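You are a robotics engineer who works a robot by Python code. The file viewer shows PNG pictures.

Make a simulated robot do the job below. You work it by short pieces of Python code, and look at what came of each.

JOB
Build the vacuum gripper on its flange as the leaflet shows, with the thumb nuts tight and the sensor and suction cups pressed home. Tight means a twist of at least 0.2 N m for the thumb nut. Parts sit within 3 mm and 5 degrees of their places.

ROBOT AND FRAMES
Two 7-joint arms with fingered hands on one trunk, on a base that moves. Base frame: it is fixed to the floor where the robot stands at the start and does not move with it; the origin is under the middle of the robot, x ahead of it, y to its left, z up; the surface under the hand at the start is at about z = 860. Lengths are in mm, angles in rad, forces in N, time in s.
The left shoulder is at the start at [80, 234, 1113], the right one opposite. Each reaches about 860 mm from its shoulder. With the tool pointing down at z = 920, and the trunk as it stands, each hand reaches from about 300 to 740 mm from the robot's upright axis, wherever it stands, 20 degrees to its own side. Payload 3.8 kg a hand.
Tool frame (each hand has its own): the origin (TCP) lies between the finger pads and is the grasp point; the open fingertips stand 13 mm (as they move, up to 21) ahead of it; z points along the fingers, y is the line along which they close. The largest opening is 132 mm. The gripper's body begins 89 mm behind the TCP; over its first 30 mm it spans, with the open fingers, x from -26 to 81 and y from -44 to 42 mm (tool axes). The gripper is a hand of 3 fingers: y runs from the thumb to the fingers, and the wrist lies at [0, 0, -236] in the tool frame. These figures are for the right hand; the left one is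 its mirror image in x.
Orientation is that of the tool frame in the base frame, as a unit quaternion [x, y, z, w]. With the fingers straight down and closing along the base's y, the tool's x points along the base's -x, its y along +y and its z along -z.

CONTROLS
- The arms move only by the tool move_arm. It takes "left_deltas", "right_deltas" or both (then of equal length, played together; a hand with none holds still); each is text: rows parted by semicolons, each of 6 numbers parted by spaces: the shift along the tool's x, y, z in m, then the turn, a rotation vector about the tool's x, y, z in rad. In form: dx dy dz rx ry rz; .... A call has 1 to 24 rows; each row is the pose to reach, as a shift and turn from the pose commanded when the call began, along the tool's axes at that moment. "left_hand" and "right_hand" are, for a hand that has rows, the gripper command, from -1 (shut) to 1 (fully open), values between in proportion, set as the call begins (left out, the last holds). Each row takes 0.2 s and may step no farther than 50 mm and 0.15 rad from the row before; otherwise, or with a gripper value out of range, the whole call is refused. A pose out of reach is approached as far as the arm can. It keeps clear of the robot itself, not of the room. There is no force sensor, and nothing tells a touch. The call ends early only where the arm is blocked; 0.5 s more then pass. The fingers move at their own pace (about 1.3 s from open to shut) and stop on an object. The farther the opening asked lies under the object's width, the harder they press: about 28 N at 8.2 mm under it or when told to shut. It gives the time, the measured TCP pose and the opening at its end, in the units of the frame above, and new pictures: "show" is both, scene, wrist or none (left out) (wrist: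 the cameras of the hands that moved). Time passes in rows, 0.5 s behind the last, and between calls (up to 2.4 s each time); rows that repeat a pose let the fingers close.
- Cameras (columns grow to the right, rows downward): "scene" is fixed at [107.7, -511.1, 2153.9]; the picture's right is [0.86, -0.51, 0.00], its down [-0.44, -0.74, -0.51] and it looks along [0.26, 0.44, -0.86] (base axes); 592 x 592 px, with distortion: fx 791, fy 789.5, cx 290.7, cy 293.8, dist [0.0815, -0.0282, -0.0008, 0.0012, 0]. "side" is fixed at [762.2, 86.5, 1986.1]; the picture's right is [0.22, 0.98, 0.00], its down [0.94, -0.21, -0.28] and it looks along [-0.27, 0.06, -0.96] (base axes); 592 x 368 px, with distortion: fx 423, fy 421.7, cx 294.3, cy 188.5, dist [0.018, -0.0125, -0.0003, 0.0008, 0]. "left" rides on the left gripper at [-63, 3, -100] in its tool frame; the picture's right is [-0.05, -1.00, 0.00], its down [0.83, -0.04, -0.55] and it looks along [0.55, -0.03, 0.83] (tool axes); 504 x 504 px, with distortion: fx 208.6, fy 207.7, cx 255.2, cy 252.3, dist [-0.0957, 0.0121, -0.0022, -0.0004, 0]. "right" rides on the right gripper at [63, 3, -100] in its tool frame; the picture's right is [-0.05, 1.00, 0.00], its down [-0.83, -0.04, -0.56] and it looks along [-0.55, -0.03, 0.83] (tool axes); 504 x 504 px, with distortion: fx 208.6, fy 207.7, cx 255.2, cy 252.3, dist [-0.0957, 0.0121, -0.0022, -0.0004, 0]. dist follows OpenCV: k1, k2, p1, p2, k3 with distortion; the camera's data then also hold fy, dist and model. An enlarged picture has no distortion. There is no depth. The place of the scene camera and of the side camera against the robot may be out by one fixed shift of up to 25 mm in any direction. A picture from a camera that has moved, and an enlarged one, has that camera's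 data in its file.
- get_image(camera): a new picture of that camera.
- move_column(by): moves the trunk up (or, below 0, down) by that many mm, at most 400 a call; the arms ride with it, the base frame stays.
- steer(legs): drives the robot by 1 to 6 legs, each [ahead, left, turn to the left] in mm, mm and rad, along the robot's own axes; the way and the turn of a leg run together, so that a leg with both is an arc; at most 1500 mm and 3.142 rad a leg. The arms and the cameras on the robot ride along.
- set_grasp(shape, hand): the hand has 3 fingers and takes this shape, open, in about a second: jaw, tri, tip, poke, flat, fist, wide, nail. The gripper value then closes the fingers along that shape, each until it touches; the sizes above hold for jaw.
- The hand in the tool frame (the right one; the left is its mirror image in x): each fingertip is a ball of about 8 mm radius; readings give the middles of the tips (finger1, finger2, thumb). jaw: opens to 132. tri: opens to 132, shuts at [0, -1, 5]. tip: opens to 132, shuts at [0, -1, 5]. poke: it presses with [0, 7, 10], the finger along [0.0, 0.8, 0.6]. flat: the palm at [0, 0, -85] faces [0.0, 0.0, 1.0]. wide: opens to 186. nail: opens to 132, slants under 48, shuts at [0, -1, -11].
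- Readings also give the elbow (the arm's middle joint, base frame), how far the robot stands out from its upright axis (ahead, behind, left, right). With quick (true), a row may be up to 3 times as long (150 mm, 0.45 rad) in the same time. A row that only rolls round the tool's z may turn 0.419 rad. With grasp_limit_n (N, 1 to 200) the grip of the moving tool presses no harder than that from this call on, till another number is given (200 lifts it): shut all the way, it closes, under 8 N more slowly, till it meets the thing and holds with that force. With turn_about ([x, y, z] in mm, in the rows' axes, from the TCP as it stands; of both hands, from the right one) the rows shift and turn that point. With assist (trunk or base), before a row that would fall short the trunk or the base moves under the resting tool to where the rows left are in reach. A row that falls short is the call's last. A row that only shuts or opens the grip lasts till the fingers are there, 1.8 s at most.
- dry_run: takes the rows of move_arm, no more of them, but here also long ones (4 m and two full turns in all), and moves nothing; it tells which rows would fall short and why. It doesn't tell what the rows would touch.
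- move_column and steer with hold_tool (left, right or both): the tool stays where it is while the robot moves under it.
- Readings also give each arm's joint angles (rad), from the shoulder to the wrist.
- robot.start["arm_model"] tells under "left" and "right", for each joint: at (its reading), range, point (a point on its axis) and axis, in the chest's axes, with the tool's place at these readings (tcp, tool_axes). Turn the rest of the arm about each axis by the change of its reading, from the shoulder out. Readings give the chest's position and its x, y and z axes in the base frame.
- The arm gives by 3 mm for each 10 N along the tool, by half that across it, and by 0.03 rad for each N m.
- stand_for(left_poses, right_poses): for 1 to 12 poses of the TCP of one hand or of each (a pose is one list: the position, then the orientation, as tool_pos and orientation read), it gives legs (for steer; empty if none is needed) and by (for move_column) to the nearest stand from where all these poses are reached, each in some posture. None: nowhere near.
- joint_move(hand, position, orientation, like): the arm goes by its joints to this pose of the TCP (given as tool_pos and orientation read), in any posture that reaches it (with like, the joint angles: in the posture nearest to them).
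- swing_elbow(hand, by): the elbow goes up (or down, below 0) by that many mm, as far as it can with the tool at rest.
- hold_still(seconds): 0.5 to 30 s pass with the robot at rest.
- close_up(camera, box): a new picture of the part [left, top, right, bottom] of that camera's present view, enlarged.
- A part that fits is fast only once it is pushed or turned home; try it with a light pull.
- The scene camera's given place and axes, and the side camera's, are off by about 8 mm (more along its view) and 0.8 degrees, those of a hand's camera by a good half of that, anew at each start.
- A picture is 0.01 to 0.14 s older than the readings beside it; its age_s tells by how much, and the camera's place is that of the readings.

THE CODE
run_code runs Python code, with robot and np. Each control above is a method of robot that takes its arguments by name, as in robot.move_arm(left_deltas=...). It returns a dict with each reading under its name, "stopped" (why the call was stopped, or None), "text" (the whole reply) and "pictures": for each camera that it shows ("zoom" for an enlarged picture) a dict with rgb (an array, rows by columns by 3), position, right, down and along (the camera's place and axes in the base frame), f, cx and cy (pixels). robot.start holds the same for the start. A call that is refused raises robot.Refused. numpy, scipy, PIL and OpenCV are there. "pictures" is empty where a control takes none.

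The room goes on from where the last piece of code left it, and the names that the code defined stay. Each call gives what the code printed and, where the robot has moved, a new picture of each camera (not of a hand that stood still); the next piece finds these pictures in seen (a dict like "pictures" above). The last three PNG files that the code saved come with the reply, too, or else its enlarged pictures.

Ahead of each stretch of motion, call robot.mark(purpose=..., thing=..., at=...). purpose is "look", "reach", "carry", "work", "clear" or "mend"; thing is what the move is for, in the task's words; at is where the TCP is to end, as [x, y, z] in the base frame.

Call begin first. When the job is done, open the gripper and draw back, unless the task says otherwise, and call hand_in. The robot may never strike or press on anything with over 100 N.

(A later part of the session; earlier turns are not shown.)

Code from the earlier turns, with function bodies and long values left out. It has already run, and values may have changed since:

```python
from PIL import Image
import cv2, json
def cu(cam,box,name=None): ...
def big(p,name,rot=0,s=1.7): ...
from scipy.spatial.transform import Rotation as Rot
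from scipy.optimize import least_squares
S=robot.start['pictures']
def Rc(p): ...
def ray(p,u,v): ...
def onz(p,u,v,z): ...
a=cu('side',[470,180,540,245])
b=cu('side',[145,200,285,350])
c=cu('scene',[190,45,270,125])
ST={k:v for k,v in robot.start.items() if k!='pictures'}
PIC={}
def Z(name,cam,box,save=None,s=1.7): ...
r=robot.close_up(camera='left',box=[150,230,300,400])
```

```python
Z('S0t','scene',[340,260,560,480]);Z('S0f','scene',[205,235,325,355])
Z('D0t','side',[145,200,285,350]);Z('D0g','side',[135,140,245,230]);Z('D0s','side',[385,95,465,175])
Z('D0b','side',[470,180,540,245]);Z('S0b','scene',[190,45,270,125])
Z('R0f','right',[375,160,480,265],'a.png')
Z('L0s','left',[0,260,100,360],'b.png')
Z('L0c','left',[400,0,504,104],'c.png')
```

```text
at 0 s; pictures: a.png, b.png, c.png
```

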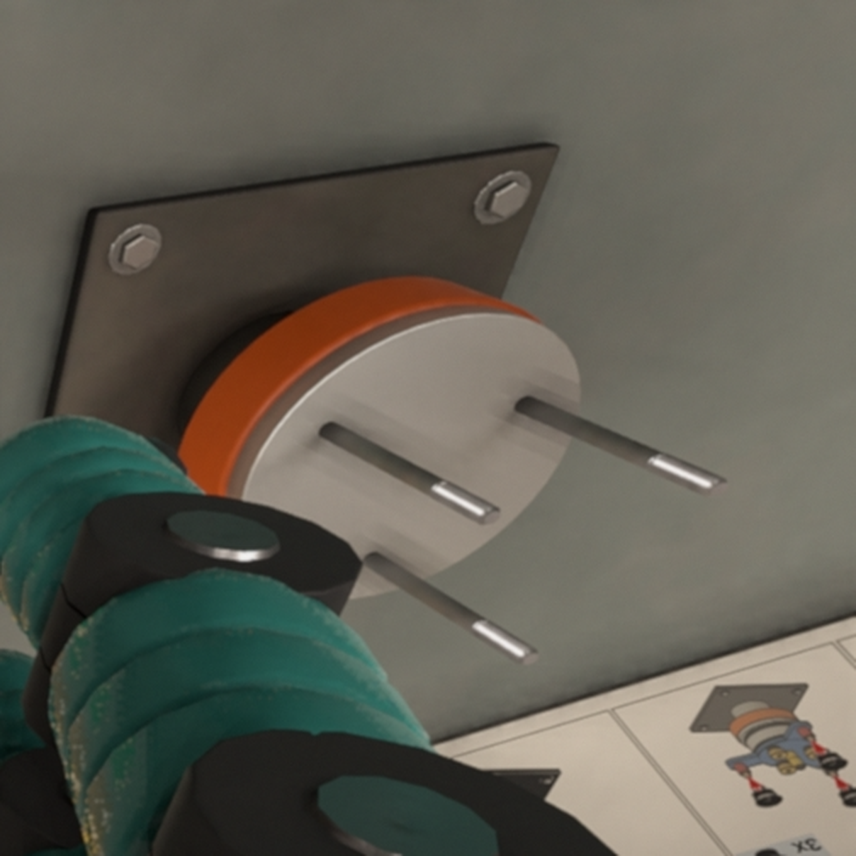

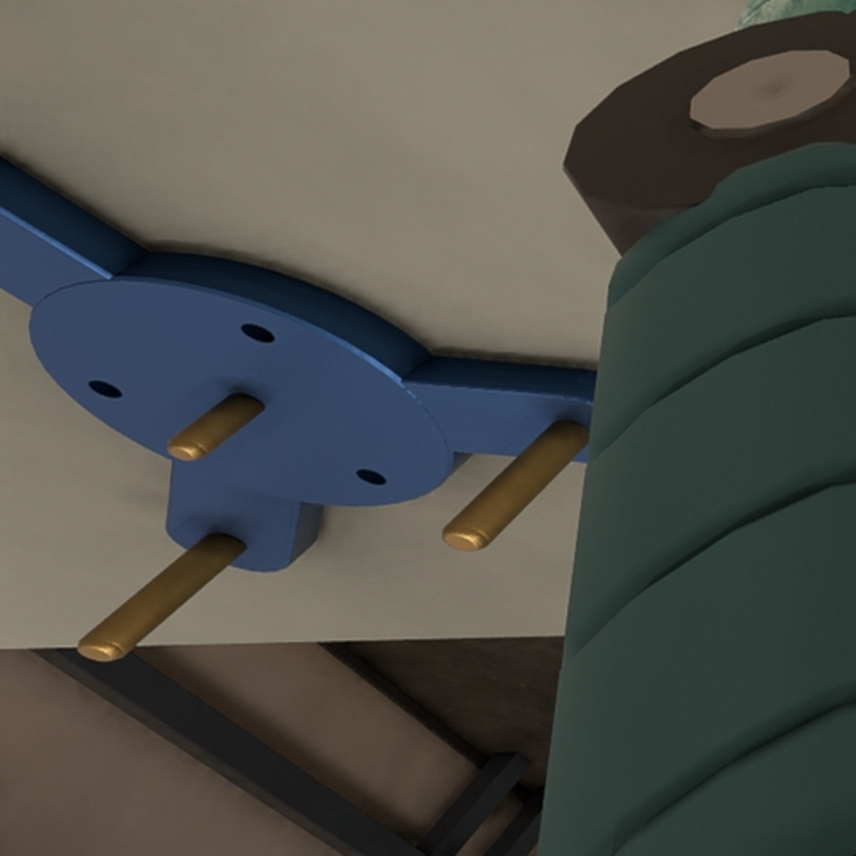

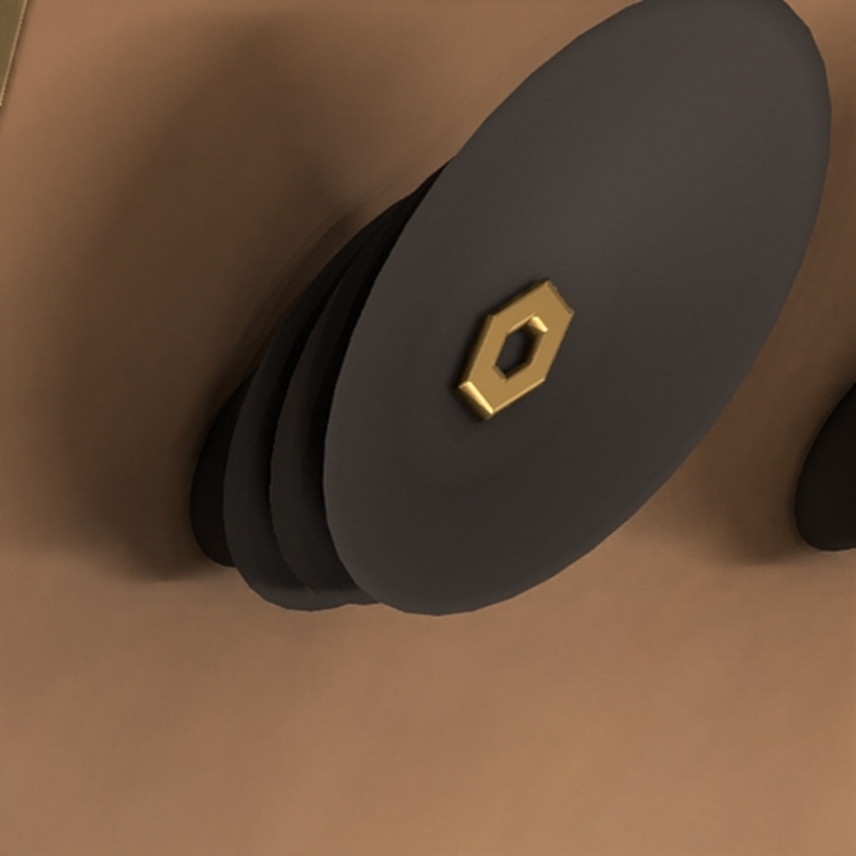

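```python
OBS=[]
def add(pic,s,**kw):
    for n,(u,v) in kw.items(): OBS.append((pic,n,(u+.5)/s-.5,(v+.5)/s-.5))
add('S0t',1,cupA=(298,86),cupB=(371,166),cupC=(448,250),nut1=(91,199),nut2=(207,297),nut3=(294,249),w1=(72,346),w2=(123,398),w3=(381,372),strn=(260,395),filt=(225,483),sl2=(135,243),sl3=(305,320),sens=(197,169))
add('D0t',2.3,filt=(390,243),strn=(491,344),w2=(565,168),w1=(663,130),w3=(462,530),nut1=(852,226),nut2=(648,326),nut3=(669,479),sl1=(766,152),sl2=(755,257),sl3=(553,441),sens=(813,371),cupA=(903,590),cupB=(733,639),cupC=(562,690))
add('D0g',1.7,g1=(318,395),g1a=(231,386),g1b=(375,326),g1c=(346,473),g2=(610,274),g2a=(523,266),g2b=(665,208),g2c=(640,351))
add('D0s',1.7,p1=(612,85),p2=(312,297),p3=(692,447),p0=(524,295),h1=(450,242),h2=(605,303),h3=(480,393))
add('L0s',1.7,p1=(100,651),p2=(464,540),p0=(183,451),h1=(371,477),h2=(105,389),h3=(257,333))
add('L0t',1.7,nut3=(757,170),nut2=(545,467),nut1=(140,538),sl2=(323,537),sens=(430,324),strn=(751,495),w2=(433,690),filt=(753,668))
add('L0c',1.7,cupA=(517,349))
add('L0f',1.7,sA=(335,689),sB=(238,812),sC=(521,808),bPP=(205,148),bPM=(634,132),bMM=(637,416))
add('S0f',1.7,sB=(353,107),sA=(636,85),sC=(513,302),bMP=(148,438),bMM=(449,821))
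add('R0f',1.7,sC=(492,515),sB=(718,484),sA=(531,657),bMM=(139,250),bMP=(509,199))
add('R0t',1.7,g1=(262,244),g1a=(193,227),g1b=(314,194),g1c=(278,310),g2=(513,177),g2a=(444,158),g2b=(574,122),g2c=(520,247),w2=(395,431),w1=(484,413),w3=(278,650),filt=(249,481),strn=(317,551),nut2=(442,564),nut1=(621,519),nut3=(434,653),sl1=(576,463),sl2=(541,536),sl3=(360,630),sens=(569,634),cupA=(578,744),cupB=(461,753),cupC=(345,764))
CAMS=['scene','side','left','right']
COR={c:np.zeros(6) for c in CAMS}
def campose(p,cor=None):
    c=(cor or COR)[p['cam']]; R=Rc(p)
    return np.array(p['position'],float)+R.T@c[:3], Rot.from_rotvec(c[3:]).as_matrix()@R
def proj(p,X,cor=None):
    o,R=campose(p,cor); Y=(np.atleast_2d(X)-o)@R.T
    x=Y[:,0]/Y[:,2]; y=Y[:,1]/Y[:,2]
    if p.get('dist') is not None:
        k1,k2,p1,p2,k3=p['dist']; r2=x*x+y*y; g=1+k1*r2+k2*r2**2+k3*r2**3
        x,y=x*g+2*p1*x*y+p2*(r2+2*x*x), y*g+p1*(r2+2*y*y)+2*p2*x*y
    return np.c_[p['f']*x+p['cx'],p.get('fy',p['f'])*y+p['cy']]
def ray(p,u,v):
    if p.get('dist') is not None:
        K=np.array([[p['f'],0,p['cx']],[0,p.get('fy',p['f']),p['cy']],[0,0,1.]])
        x,y=cv2.undistortPointsIter(np.array([[[u,v]]],float),K,np.array(p['dist'],float),None,None,(3,100,1e-9))[0,0]
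    else: x,y=(u-p['cx'])/p['f'],(v-p['cy'])/p['f']
    o,R=campose(p); d=R.T@np.array([x,y,1.]); return o,d/np.linalg.norm(d)
for k in S: S[k]['cam']=k
def tri(rs):
    A=np.zeros((3,3));b=np.zeros(3)
    for o,d in rs: M=np.eye(3)-np.outer(d,d);A+=M;b+=M@o
    return np.linalg.solve(A,b)
PT={}
def BA(verbose=True):
    names=[n for n in dict.fromkeys(o[1] for o in OBS) if sum(o[1]==n for o in OBS)>1]
    X0=np.array([tri([ray(PIC[o[0]],o[2],o[3]) for o in OBS if o[1]==n]) for n in names])
    ob=[o for o in OBS if o[1] in names]
    sig={'scene':[15]*3+[.012]*3,'side':[15]*3+[.012]*3,'left':[2.5]*3+[.006]*3,'right':[2.5]*3+[.006]*3}
    def f(x):
        cor={c:x[6*i:6*i+6] for i,c in enumerate(CAMS)}; X=x[24:].reshape(-1,3)
        r=[(proj(PIC[o[0]],X[names.index(o[1])],cor)[0]-o[2:4])/0.7 for o in ob]
        return np.r_[np.concatenate(r),np.concatenate([cor[c]/sig[c] for c in CAMS])]
    s=least_squares(f,np.r_[np.concatenate([COR[c] for c in CAMS]),X0.ravel()],x_scale='jac',loss='soft_l1')
    for i,c in enumerate(CAMS): COR[c]=s.x[6*i:6*i+6]; print(c,COR[c][:3].round(1),np.degrees(COR[c][3:]).round(2))
    for n,X in zip(names,s.x[24:].reshape(-1,3)): PT[n]=X; 
    r=s.fun[:2*len(ob)].reshape(-1,2)*.7; print('rms',np.sqrt((r**2).mean()))
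    for o,e in zip(ob,r):
        if np.hypot(*e)>1.5: print('  res',o[:2],e.round(1))
    if verbose:
        for n in names: print(n,PT[n].round(1))
BA()
```

```text
scene [-6.7 -1.4 10.5] [-0.16  0.51  0.19]
side [ 3.5 -0.3  4.8] [-0.17  0.2   0.65]
left [-0.1 -0.5 -0.8] [-0.06 -0.04 -0.15]
right [-0.5 -0.7 -0.3] [-0.13 -0.02 -0.07]
rms 0.2549261701934535
cupA [720.4  -3.5 897.5]
cupB [725.6 -78.3 897.6]
cupC [ 731.4 -153.4  897.6]
nut1 [556.9   1.  882.6]
nut2 [582.9 -97.4 882.9]
nut3 [651.8 -97.9 883.4]
w1 [492.1 -78.7 871. ]
w2 [ 500.8 -125.8  871.2]
w3 [ 653.8 -193.8  871. ]
strn [ 575.3 -169.   875.6]
filt [ 521.4 -207.2  881.5]
sl2 [562.5 -43.9 888.6]
sl3 [ 625.6 -144.6  888.8]
sens [621.1 -25.  905.4]
sl1 [516.2 -31.3 888.1]
g1 [ 393.6 -194.9  874.7]
g1a [ 383.5 -227.3  875.4]
g1b [ 371.  -169.7  876.1]
g1c [ 427.  -188.   875.5]
g2 [368.3 -77.5 875.2]
g2a [ 358.2 -110.1  875.5]
g2b [345.7 -52.4 874.8]
g2c [401.6 -70.6 875. ]
p1 [296.  602.9 899. ]
p2 [353.4 475.7 899.4]
p0 [361.7 555.7 882.4]
h1 [330.4 542.  866.9]
h2 [364.9 590.  866.7]
h3 [389.3 535.9 867. ]
sA [ 471.7  180.1 1001.8]
sB [ 418.1  205.1 1001.3]
sC [ 423.6  146.3 1001.8]
bMM [383.5 112.1 869.3]
bMP [371.7 230.2 871. ]
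at 0 s; pictures: none, as the robot has not moved
```

```python
from scipy.ndimage import map_coordinates, gaussian_filter
def circ(c,r,n=72,nrm=None):
    t=np.linspace(0,2*np.pi,n,endpoint=False); P=np.c_[r*np.cos(t),r*np.sin(t),0*t]
    if nrm is not None: P=P@nrm.T
    return P+np.array(c)
def zoomat(name,cam,X,half,save=None,s=1.7,base=None):
    # enlarged view about a 3D point, half width in mm
    b=base or (CUR[cam] if cam in CUR else S[cam]); b=dict(b); b['cam']=cam
    uv=proj(b,X)[0]; o,R=campose(b); d=((np.array(X)-o)@R.T)[2]
    H,W=b['rgb'].shape[:2]; h=max(half*b['f']/d,min(H,W)/12.5)
    hw=h*W/H if W>H else h
    box=[uv[0]-hw,uv[1]-h,uv[0]+hw,uv[1]+h]
    if box[0]<0: box[2]-=box[0]; box[0]=0
    if box[1]<0: box[3]-=box[1]; box[1]=0
    if box[2]>W: box[0]-=box[2]-W; box[2]=W
    if box[3]>H: box[1]-=box[3]-H; box[3]=H
    box=[max(0,box[0]),max(0,box[1]),box[2],box[3]]
    return Z(name,cam,[round(x) for x in box],save,s)
CUR=dict(S)
def draw(p,curves,name,s=1.7,pts=(),crop=None):
    im=cv2.resize(p['rgb'],None,fx=s,fy=s,interpolation=cv2.INTER_CUBIC).copy()
    cols=[(255,0,255),(0,255,255),(255,255,0),(0,255,0),(255,80,0),(80,120,255)]
    for i,C in enumerate(curves):
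        for u,v in (proj(p,C)+.5)*s-.5:
            if abs(u)<1e4 and abs(v)<1e4: cv2.circle(im,(int(round(u*16)),int(round(v*16))),14,cols[i%6],-1,cv2.LINE_AA,4)
    for X in pts:
        u,v=(proj(p,X)[0]+.5)*s-.5; cv2.drawMarker(im,(int(round(u)),int(round(v))),(255,0,0),cv2.MARKER_CROSS,12,1)
    if crop: im=im[crop[1]:crop[3],crop[0]:crop[2]]
    if name: Image.fromarray(im).save(name)
    return im
def edges(p,C,w=4,thr=4,sign=0):
    if '_g' not in p: p['_g']=gaussian_filter(p['rgb'].astype(float),(.8,.8,0))
    g=p['_g']; U=proj(p,C); T=np.roll(U,-1,0)-np.roll(U,1,0); N=np.c_[T[:,1],-T[:,0]]; N/=np.linalg.norm(N,axis=1)[:,None]
    if ((U-U.mean(0))*N).sum()<0: N=-N
    t=np.arange(-w,w+.01,.25); Q=U[:,None]+t[None,:,None]*N[:,None]
    I=np.stack([map_coordinates(g[...,k],[Q[...,1],Q[...,0]],order=1,mode='nearest') for k in range(3)],-1)
    D=(I[:,4:]-I[:,:-4]); G=np.linalg.norm(D,axis=-1)
    if sign: G=G*(np.sign(D.sum(-1))==sign)
    G=gaussian_filter(G,(0,1.0)); k=G.argmax(1); tt=t[2:-2]
    H,W=g.shape[:2]
    ok=(G.max(1)>thr)&(k>0)&(k<len(tt)-1)&(U[:,0]>w)&(U[:,0]<W-w)&(U[:,1]>w)&(U[:,1]<H-w)
    kk=np.clip(k,1,len(tt)-2); i=np.arange(len(k)); a,b,c=G[i,kk-1],G[i,kk],G[i,kk+1]
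    off=tt[kk]+.25*np.clip(.5*(a-c)/(a-2*b+c-1e-9),-1,1)
    return U+off[:,None]*N,N,ok
def fitmodel(model,x0,pics,ws=(8,4,2.5),thr=5,prior=None,masks=None,quiet=False):
    # model(x)-> list of closed 3D curves
    x=np.array(x0,float)
    for w in ws:
        E=[]
        for p in pics:
            for j,C in enumerate(model(x)):
                q,N,ok=edges(p,C,w,thr)
                if masks is not None: ok=ok&masks(p,j,C)
                E.append((p,j,q,N,ok))
        def f(y):
            Cs=model(y); r=[((proj(p,Cs[j])-q)*N).sum(1)[ok] for p,j,q,N,ok in E]
            if prior is not None: r.append((y-np.array(x0))/np.array(prior))
            return np.concatenate(r)
        s=least_squares(f,x,loss='cauchy',f_scale=.5); x=s.x
    if not quiet: print('   n',len(s.fun),'med',np.median(abs(s.fun)).round(2),end=' ')
    return x
c0=np.array([437.8,177.2])
x=fitmodel(lambda x:[circ(x[:3],x[3])],[*c0,932,50],[PIC[k] for k in('S0f','L0f','R0f')],ws=(12,6,3)); print('flange',x.round(2)); FL=x
ims=[draw(PIC[k],[circ(x[:3],x[3])]+[circ([*PT[n][:2],x[2]],3,24) for n in('sA','sB','sC')]+[circ(PT[n]-[0,0,1.5],3,24) for n in('sA','sB','sC')],n) for k,n in zip(('S0f','L0f','R0f'),('a.png','b.png','c.png'))]
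```

```text
n 194 med 0.31 flange [437.54 176.93 936.18  49.64]
at 0 s; pictures: a.png, b.png, c.png
```

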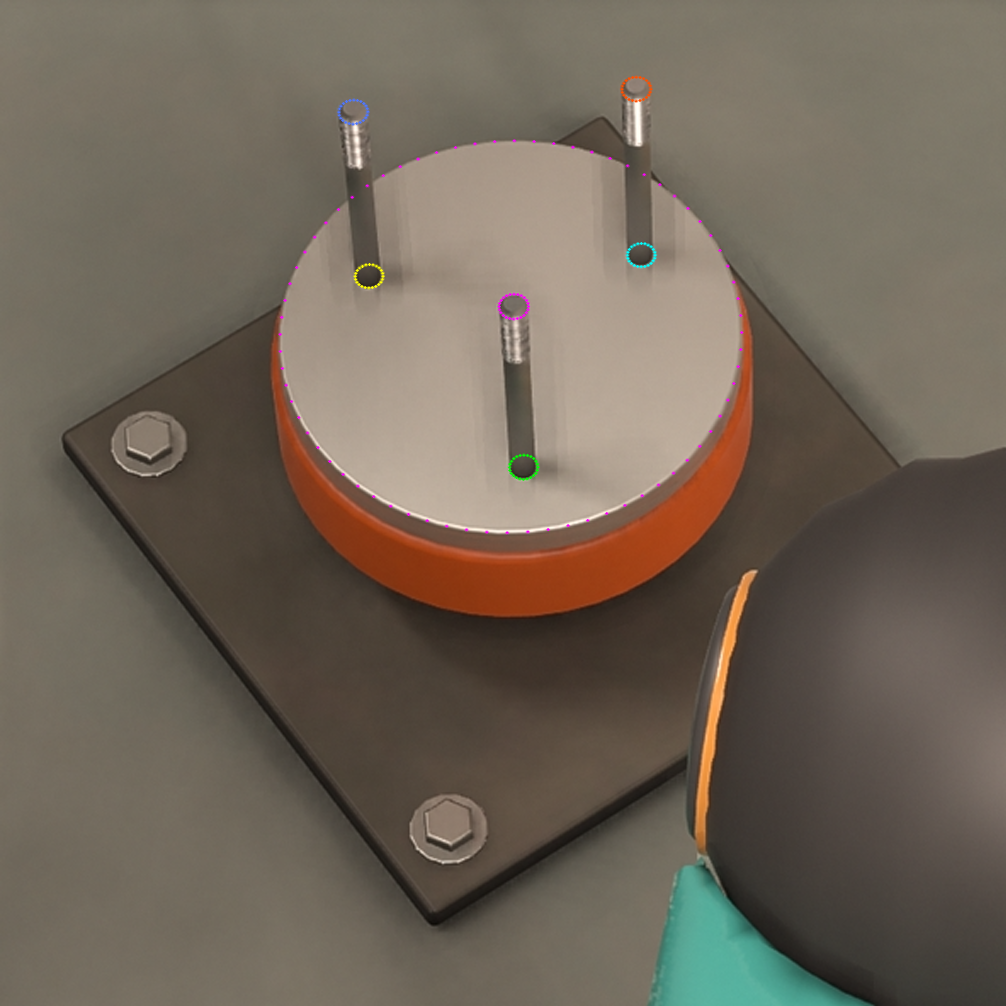

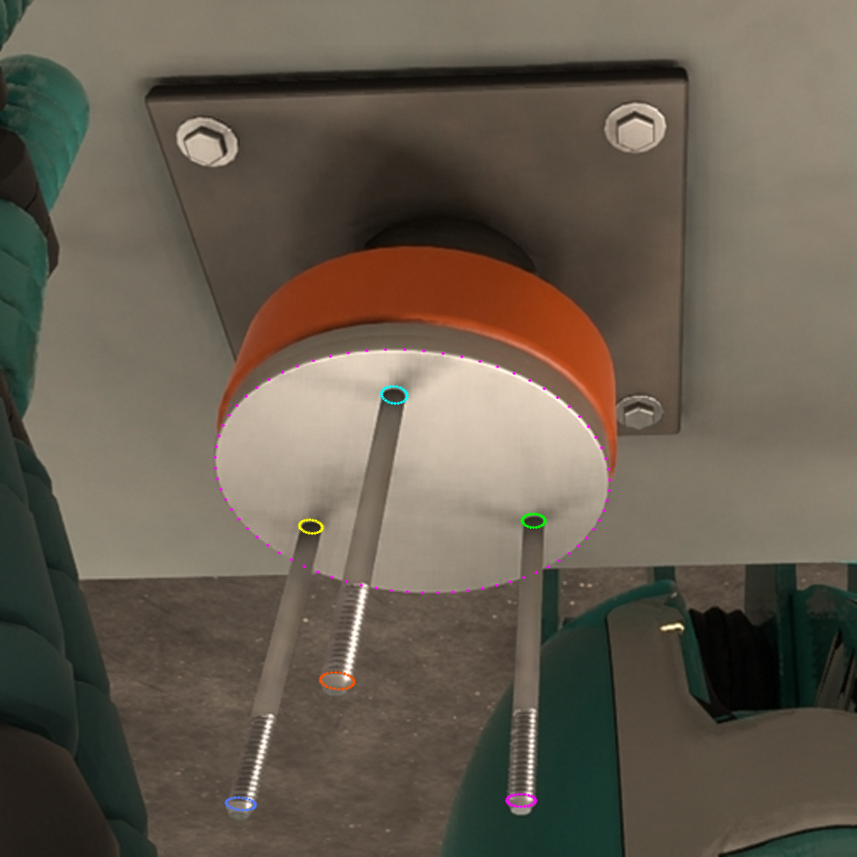

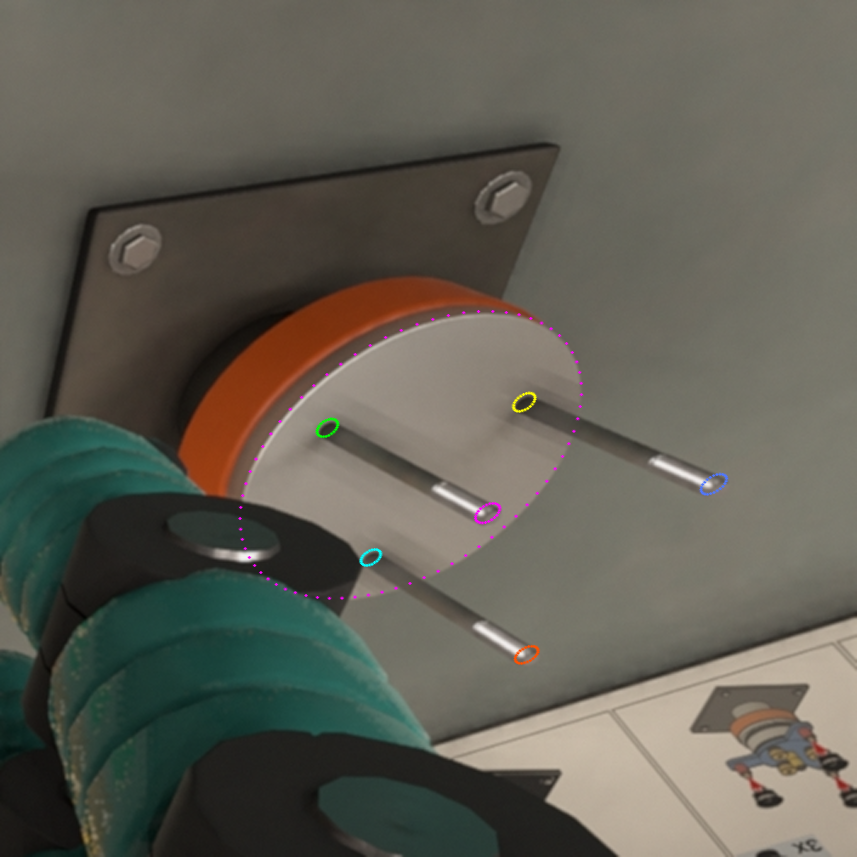

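```python
def vis(cam,X):
    b=dict(CUR[cam]); b['cam']=cam; u,v=proj(b,X)[0]; H,W=b['rgb'].shape[:2]
    o,R=campose(b)
    return 5<u<W-5 and 5<v<H-5 and ((X-o)@R.T)[2]>20
def tile(ims,name,cols=3,sz=340):
    rows=(len(ims)+cols-1)//cols; T=np.zeros((rows*sz,cols*sz,3),np.uint8)
    for i,m in enumerate(ims): T[i//cols*sz:i//cols*sz+sz,i%cols*sz:i%cols*sz+sz]=cv2.resize(m,(sz,sz),interpolation=cv2.INTER_AREA if m.shape[0]>sz else cv2.INTER_CUBIC)
    Image.fromarray(T).save(name)
def patch(p,X,half,curves=(),sz=340):
    o,R=campose(p); d=((np.array(X)-o)@R.T)[2]; u,v=proj(p,X)[0]; h=half*p['f']/d; s=sz/(2*h)
    M=np.array([[s,0,sz/2-s*u],[0,s,sz/2-s*v]]); im=cv2.warpAffine(p['rgb'],M,(sz,sz),flags=cv2.INTER_CUBIC)
    cols=[(255,0,255),(0,255,255),(255,255,0),(0,255,0),(255,80,0),(80,120,255)]
    for i,C in enumerate(curves):
        for a,b in proj(p,C)*s+M[:,2]:
            if abs(a)<1e4 and abs(b)<1e4: cv2.circle(im,(int(round(a*16)),int(round(b*16))),12,cols[i%6],-1,cv2.LINE_AA,4)
    return im
G=dict(nut2=(13,3),nut3=(13,3),nut1=(13,3),w2=(10,3.5),strn=(15,None),filt=(15,None),sl2=(8.5,5.5),sens=(10,None),cupA=(22,None))
ims=[];DIM={}
for n,(r,ri) in G.items():
    X=PT[n]; ps=[zoomat(n+c,c,X,25) for c in('scene','side','left')]
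    x0=[*X,r]+([ri] if ri else [])
    if n=='cupA': x0[2]+=5
    m=lambda x:[circ(x[:3],x[3],48)]+([circ(x[:3],x[4],24)] if len(x)>4 else [])
    x=fitmodel(m,x0,ps,ws=(7,4,2.5)); print(n,x.round(2)); DIM[n]=x
    ims+=[patch(p,x[:3]-[0,0,8],r+16,m(x)+[circ([*x[:2],868],x[3],48)]) for p in ps]
tile(ims[:9],'a.png');tile(ims[9:18],'b.png');tile(ims[18:],'c.png')
```

```text
n 180 med 0.4 nut2 [583.28 -96.9  883.64  12.3    3.99]
   n 173 med 0.44 nut3 [651.74 -97.82 883.58  12.22   4.  ]
   n 172 med 0.38 nut1 [557.24   1.12 883.33  12.24   3.96]
   n 199 med 0.43 w2 [ 500.84 -125.8   871.77    9.28    4.02]
   n 126 med 0.32 strn [ 575.28 -169.23  875.51   14.68]
   n 103 med 0.2 filt [ 521.69 -206.97  881.8    14.75]
   n 189 med 0.4 sl2 [562.46 -43.56 889.83   8.33   6.04]
   n 120 med 0.47 sens [620.91 -25.11 903.17   8.79]
   n 97 med 0.35 cupA [721.03  -3.21 901.89  20.98]
at 0 s; pictures: a.png, b.png, c.png
```

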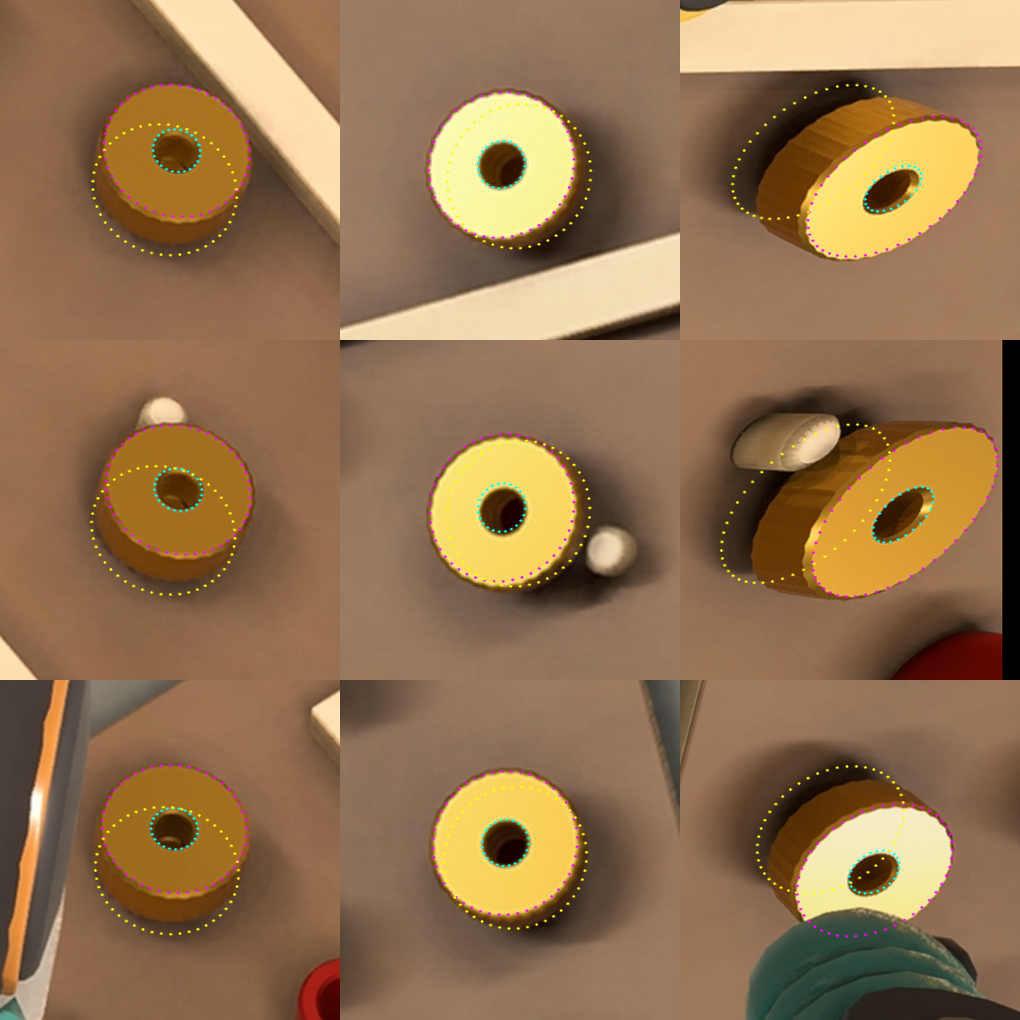

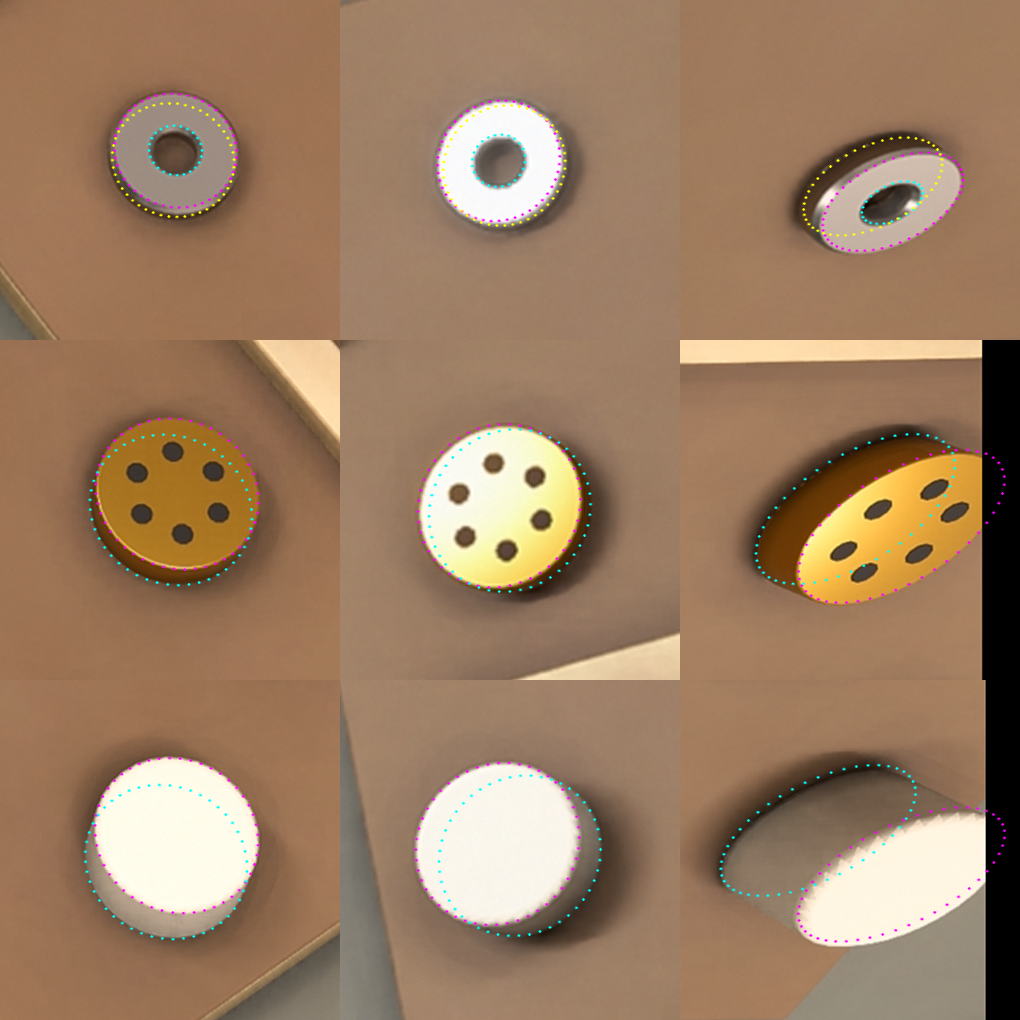

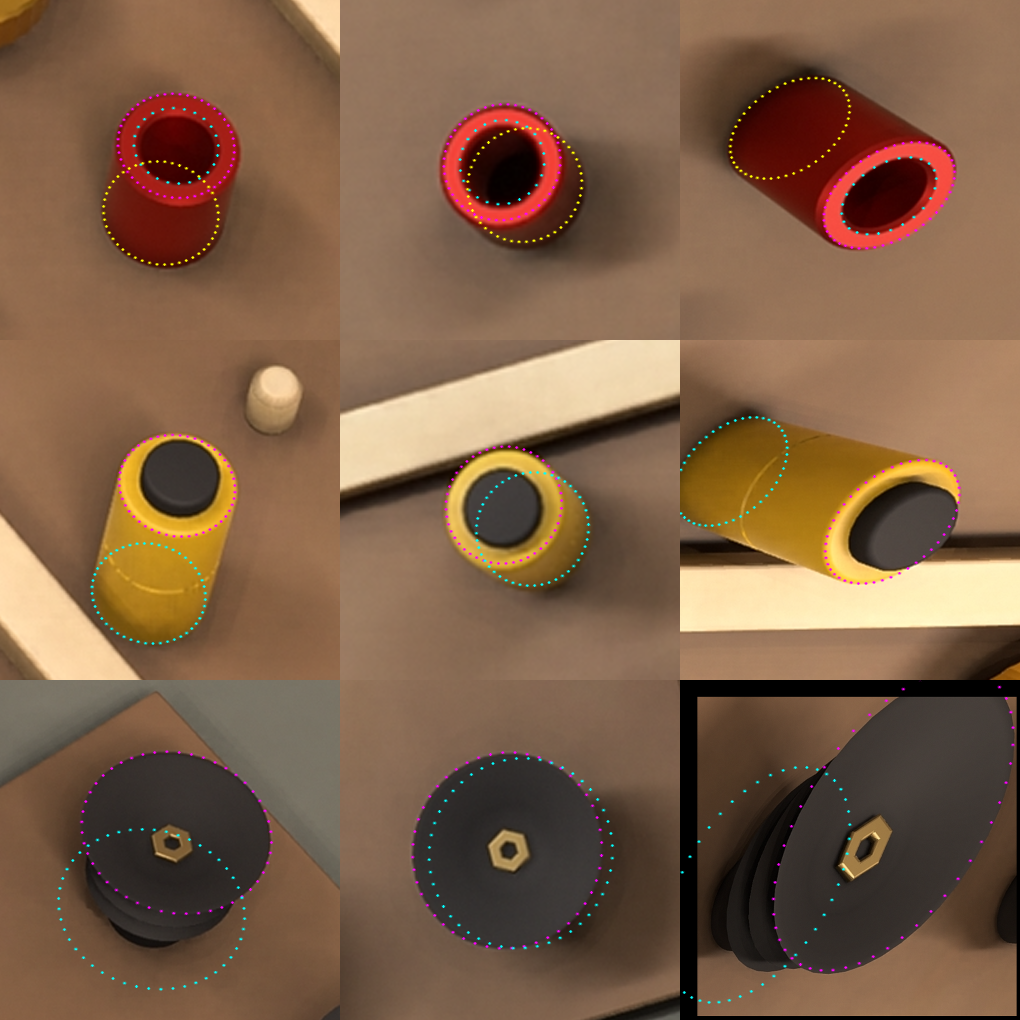

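```python
def pat(c,a,R=34.):
    return [np.array([c[0]+R*np.cos(a+k*2*np.pi/3),c[1]+R*np.sin(a+k*2*np.pi/3),c[2]]) for k in range(3)]
def mdisc(x): # x,y,z,ang,Rout,Rin,rh,Rp
    return [circ(x[:3],x[4],90),circ(x[:3],x[5],36)]+[circ(h,x[6],20) for h in pat(x[:3],x[3],x[7])]
ims=[]
for n in('g1','g2'):
    ps=[zoomat(n+c,c,PT[n],60) for c in('side','right')]
    x=fitmodel(mdisc,[*PT[n],np.radians(11.7),48,12,3.5,34],ps,ws=(7,4,2.5)); print(n,x.round(2),np.degrees(x[3])); DIM[n]=x
    ims+=[patch(p,x[:3],62,mdisc(x),500) for p in ps]
tile(ims,'a.png',2,500)
c=(PT['h1']+PT['h2']+PT['h3'])/3
ms=lambda x:[circ(x[:3],x[4],90)]+[circ(h,x[5],20) for h in pat(x[:3],x[3],x[6])]
ps=[PIC['D0s'],PIC['L0s']]
x=fitmodel(ms,[*c,np.radians(84.3),46,3.5,34],ps,ws=(7,4,2.5)); print('spider',x.round(2),np.degrees(x[3])); DIM['sp']=x
ims=[patch(p,x[:3],100,ms(x)+[circ(x[:3]-[0,0,8],x[4])]+[circ(PT[k],4,16) for k in('p1','p2','p3')]+[circ(PT['p0'],3,16)],500) for p in ps]
pb=tri([ray(PIC['D0b'],586/1.7,257/1.7),ray(PIC['S0b'],353/1.7,361/1.7)]); pb2=tri([ray(PIC['D0b'],368/1.7,237/1.7),ray(PIC['S0b'],415/1.7,601/1.7)]); cb=onz(PIC['S0b'],481/1.7,464/1.7,pb[2]); print(pb,pb2,cb)
ps=[PIC['D0b'],PIC['S0b']]
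a=np.arctan2(*(pb-cb)[[1,0]])
x=fitmodel(mdisc,[*cb,a,48,16,3.6,34],ps,ws=(7,4,2.5)); print('body',x.round(2),np.degrees(x[3])); DIM['body']=x
ims+=[patch(p,x[:3],70,mdisc(x)+[circ([*x[:2],860],x[4])],500) for p in ps]
tile(ims,'b.png',2,500)
```

```text
n 363 med 0.24 g1 [ 3.9389e+02 -1.9478e+02  8.7521e+02  2.1000e-01  4.5960e+01  1.1870e+01
  3.4500e+00  3.4080e+01] 12.065774267656197
   n 367 med 0.27 g2 [ 3.6859e+02 -7.7510e+01  8.7549e+02  2.1000e-01  4.5870e+01  1.1850e+01
  3.4700e+00  3.4050e+01] 12.066890658876055
   n 261 med 0.15 spider [361.53 555.8  866.88   1.47  45.32   3.35  34.16] 84.15345579456223
Traceback (most recent call last):
  File "code11", line 15, in <module>
    ims=[patch(p,x[:3],100,ms(x)+[circ(x[:3]-[0,0,8],x[4])]+[circ(PT[k],4,16) for k in('p1','p2','p3')]+[circ(PT['p0'],3,16)],500) for p in ps]
                                                                  ~~^^^
KeyError: 'p3'
at 0 s; pictures: a.png
```

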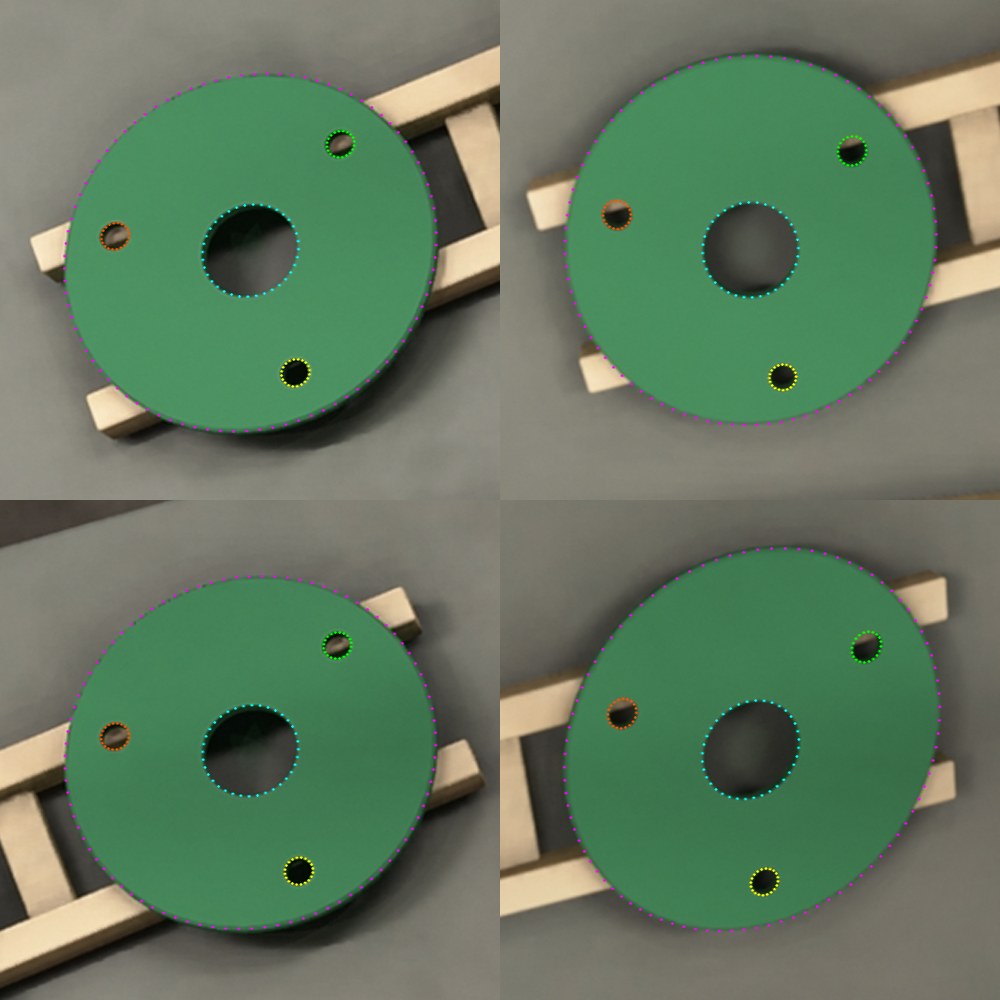

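```python
np.set_printoptions(suppress=True,linewidth=160)
PT['p3']=onz(PIC['D0s'],692/1.7,447/1.7,899.2); print(PT['p3'])
x=DIM['sp'];ps=[PIC['D0s'],PIC['L0s']]
ims=[patch(p,x[:3],100,ms(x)+[circ(x[:3]-[0,0,8],x[4])]+[circ(PT[k],4,16) for k in('p1','p2','p3')]+[circ(PT['p0'],3,16)],500) for p in ps]
pb=tri([ray(PIC['D0b'],586/1.7,257/1.7),ray(PIC['S0b'],353/1.7,361/1.7)]); pb2=tri([ray(PIC['D0b'],368/1.7,237/1.7),ray(PIC['S0b'],415/1.7,601/1.7)]); cb=onz(PIC['S0b'],481/1.7,464/1.7,pb[2]); print(pb,pb2,cb)
ps=[PIC['D0b'],PIC['S0b']]
a=np.arctan2(*(pb-cb)[[1,0]])
x=fitmodel(mdisc,[*cb,a,48,16,3.6,34],ps,ws=(7,4,2.5)); print('body',x.round(2),np.degrees(x[3])); DIM['body']=x
ims+=[patch(p,x[:3],70,mdisc(x)+[circ([*x[:2],860],x[4])],500) for p in ps]
tile(ims,'b.png',2,500)
for n,(a,b) in dict(topL=((261,11),(521,213)),topR=((448,112),(357,333)),botR=((388,254),(307,274)),backR=((438,193),(352,341))).items():
    print(n,tri([ray(S['scene'],*a),ray(S['side'],*b)]).round())
print('botL',onz(S['side'],436,190,860).round(), onz(S['scene'],221,152,860).round())
for uv in [(79,190),(473,79),(578,297)]: print(onz(S['side'],*uv,860).round())
```

```text
[434.34659199 588.91836413 899.2       ]
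[615.0242416  715.52874585 883.4673397 ] [597.62513686 658.79270889 883.82128839] [622.87622032 681.85566936 883.4673397 ]
   n 245 med 0.39 body [622.57 681.69 883.8    1.8   45.81  15.44   3.53  34.11] 102.96600342533122
topL [ 664.  590. 1121.]
topR [ 822.  203. 1119.]
botR [679. 139. 872.]
backR [859. 218. 853.]
botL [525. 538. 860.] [525. 533. 860.]
[ 324. -424.  860.]
[216. 746. 860.]
[872. 806. 860.]
at 0 s; pictures: b.png
```

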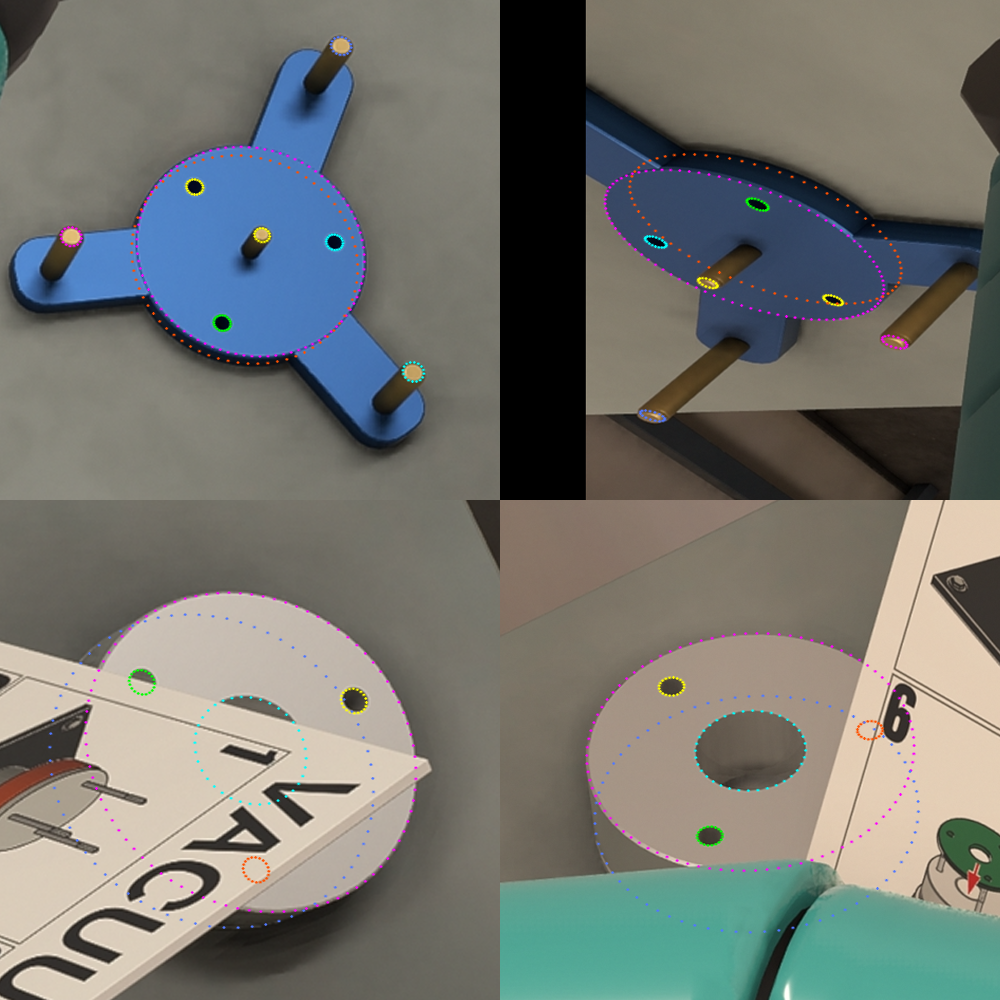

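```python
import time
Z('a','side',[0,0,160,140],'a.png'); Z('b','side',[250,170,350,280],'b.png'); Z('c','side',[150,60,330,190],'c.png')
print([m for m in dir(robot) if not m.startswith('_')])
```

```text
['Refused', 'start']
at 0 s; pictures: a.png, b.png, c.png
```

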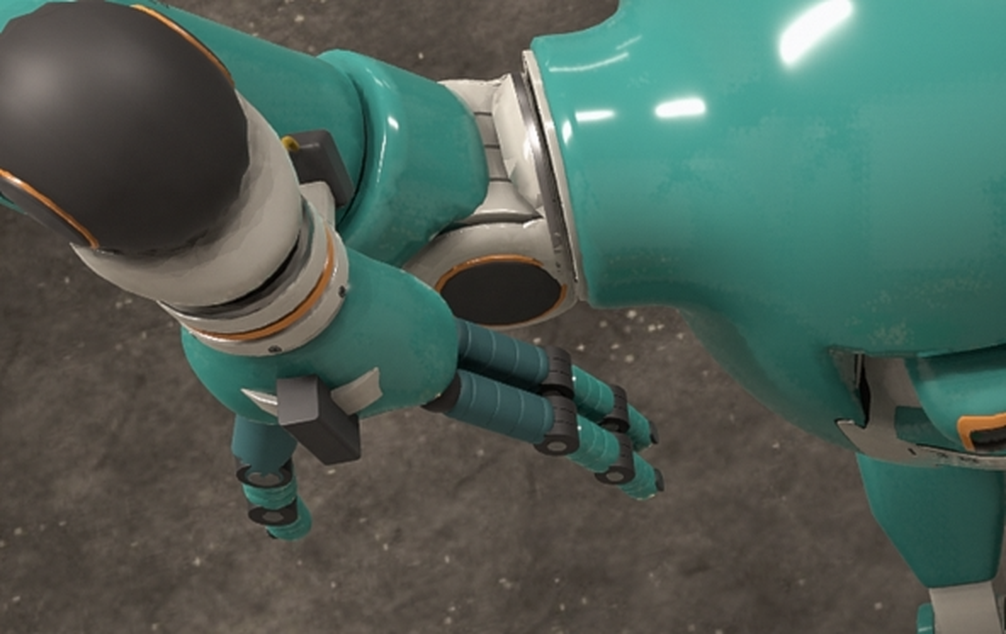

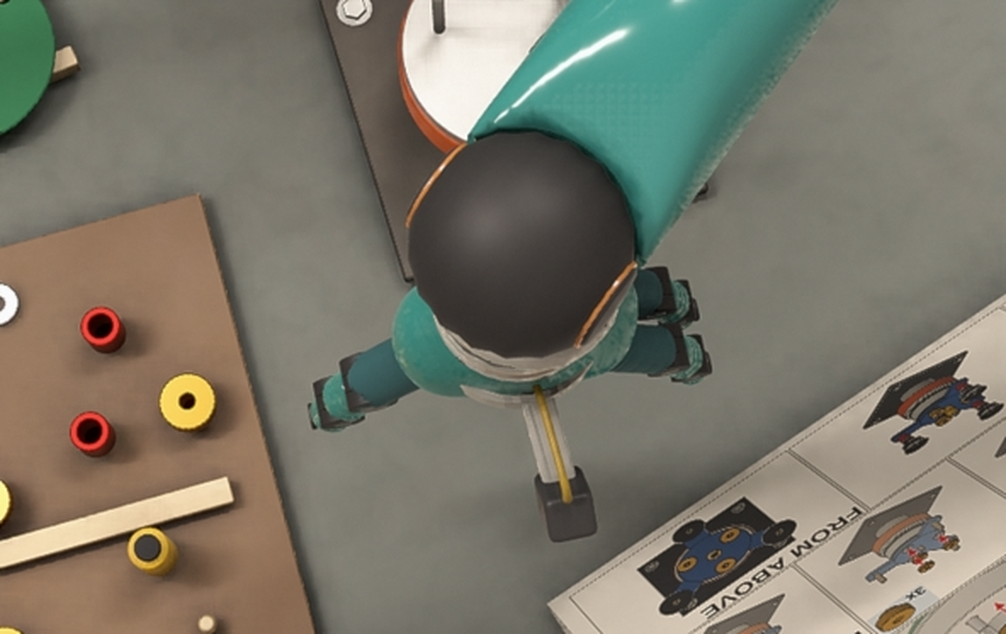

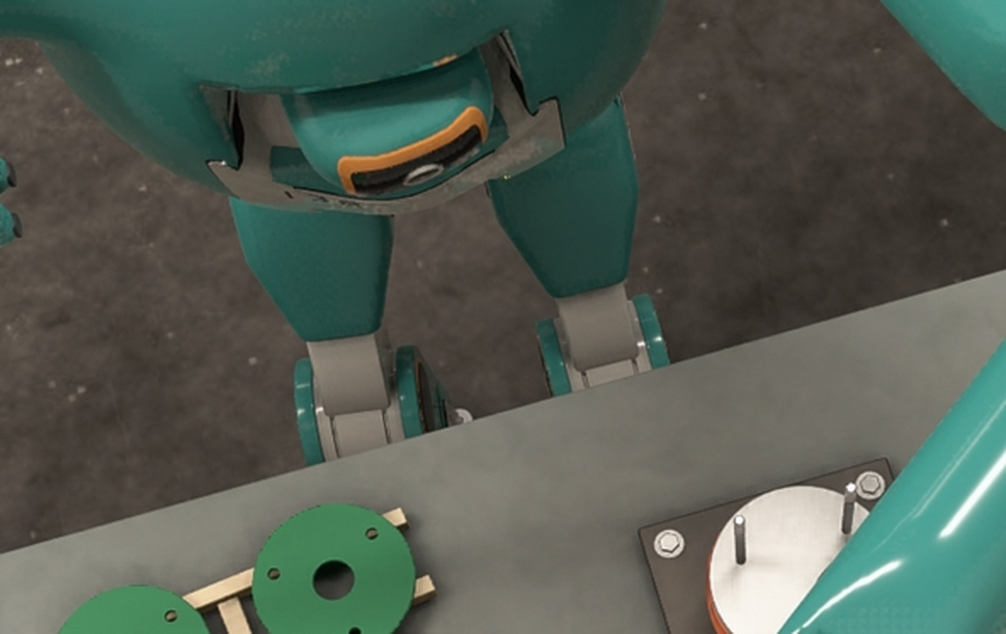

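```python
def pose_of(r,h): return np.array(r[h+'_tool_pos'],float),Rot.from_quat(r[h+'_orientation']).as_matrix()
def totool(p,h,r,u,v,x):
    o,d=ray(p,u,v); P,R=pose_of(r,h); o=R.T@(o-P); d=R.T@d; return o+d*(x-o[0])/d[0]
for n,uv,x in [('th pip',(108,303),10),('th dip',(122,259),9),('th base',(128,440),10),('f pip',(421,267),22),('f dip',(404,227),21),('f base',(410,430),22)]:
    print(n,totool(S['right'],'right',ST,*uv,x).round(1))
AM=ST['arm_model']
def fk(h,q):
    m=AM[h]; R=np.eye(3); t=np.zeros(3); pts=[];axs=[]
    for i in range(7):
        a=np.array(m['axis'][i]); a=a/np.linalg.norm(a); p=np.array(m['point'][i])
        pts.append(R@p+t); axs.append(R@a)
        Ri=Rot.from_rotvec(a*(q[i]-m['at'][i])).as_matrix(); t=R@(p-Ri@p)+t; R=R@Ri
    return R@np.array(m['tcp'])+t, R@np.array(m['tool_axes']).T, np.array(pts), np.array(axs)
def chest(r): return np.array(r['chest position']),np.array(r['chest axes']).T
for h in('left','right'):
    P,R,pts,_=fk(h,ST[h+'_joint angles']); c,C=chest(ST); print(h,(C@P+c).round(1),(pts@C.T+c).round())
print('leg',onz(S['scene'],146,338,0).round(),onz(S['scene'],112,243,780).round(),onz(S['scene'],570,560,0).round())
Z('a','scene',[60,180,230,350],'a.png');Z('b','left',[0,330,504,504],'b.png')
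```

```text
th pip [ 10.  -53.8 -49.5]
th dip [  9.  -65.2 -19.5]
th base [ 10.  -26.6 -89.1]
f pip [ 22.   52.4 -50.8]
f dip [ 21.   64.5 -22.2]
f base [ 22.   24.9 -90.9]
left [592.  143.7 987. ] [[  52.  174. 1093.]
 [  80.  234. 1114.]
 [ 164.  275. 1140.]
 [ 372.  345. 1200.]
 [ 457.  294. 1213.]
 [ 592.  144. 1223.]
 [ 592.  144. 1168.]]
right [ 310.3 -204.5 1241.2] [[  52. -173. 1093.]
 [  59. -242. 1091.]
 [  71. -296. 1170.]
 [ 116. -403. 1366.]
 [ 182. -350. 1419.]
 [ 310. -205. 1478.]
 [ 310. -205. 1423.]]
leg [269. 687.   0.] [242. 493. 780.] [ 950. -455.    0.]
at 0 s; pictures: a.png, b.png
```

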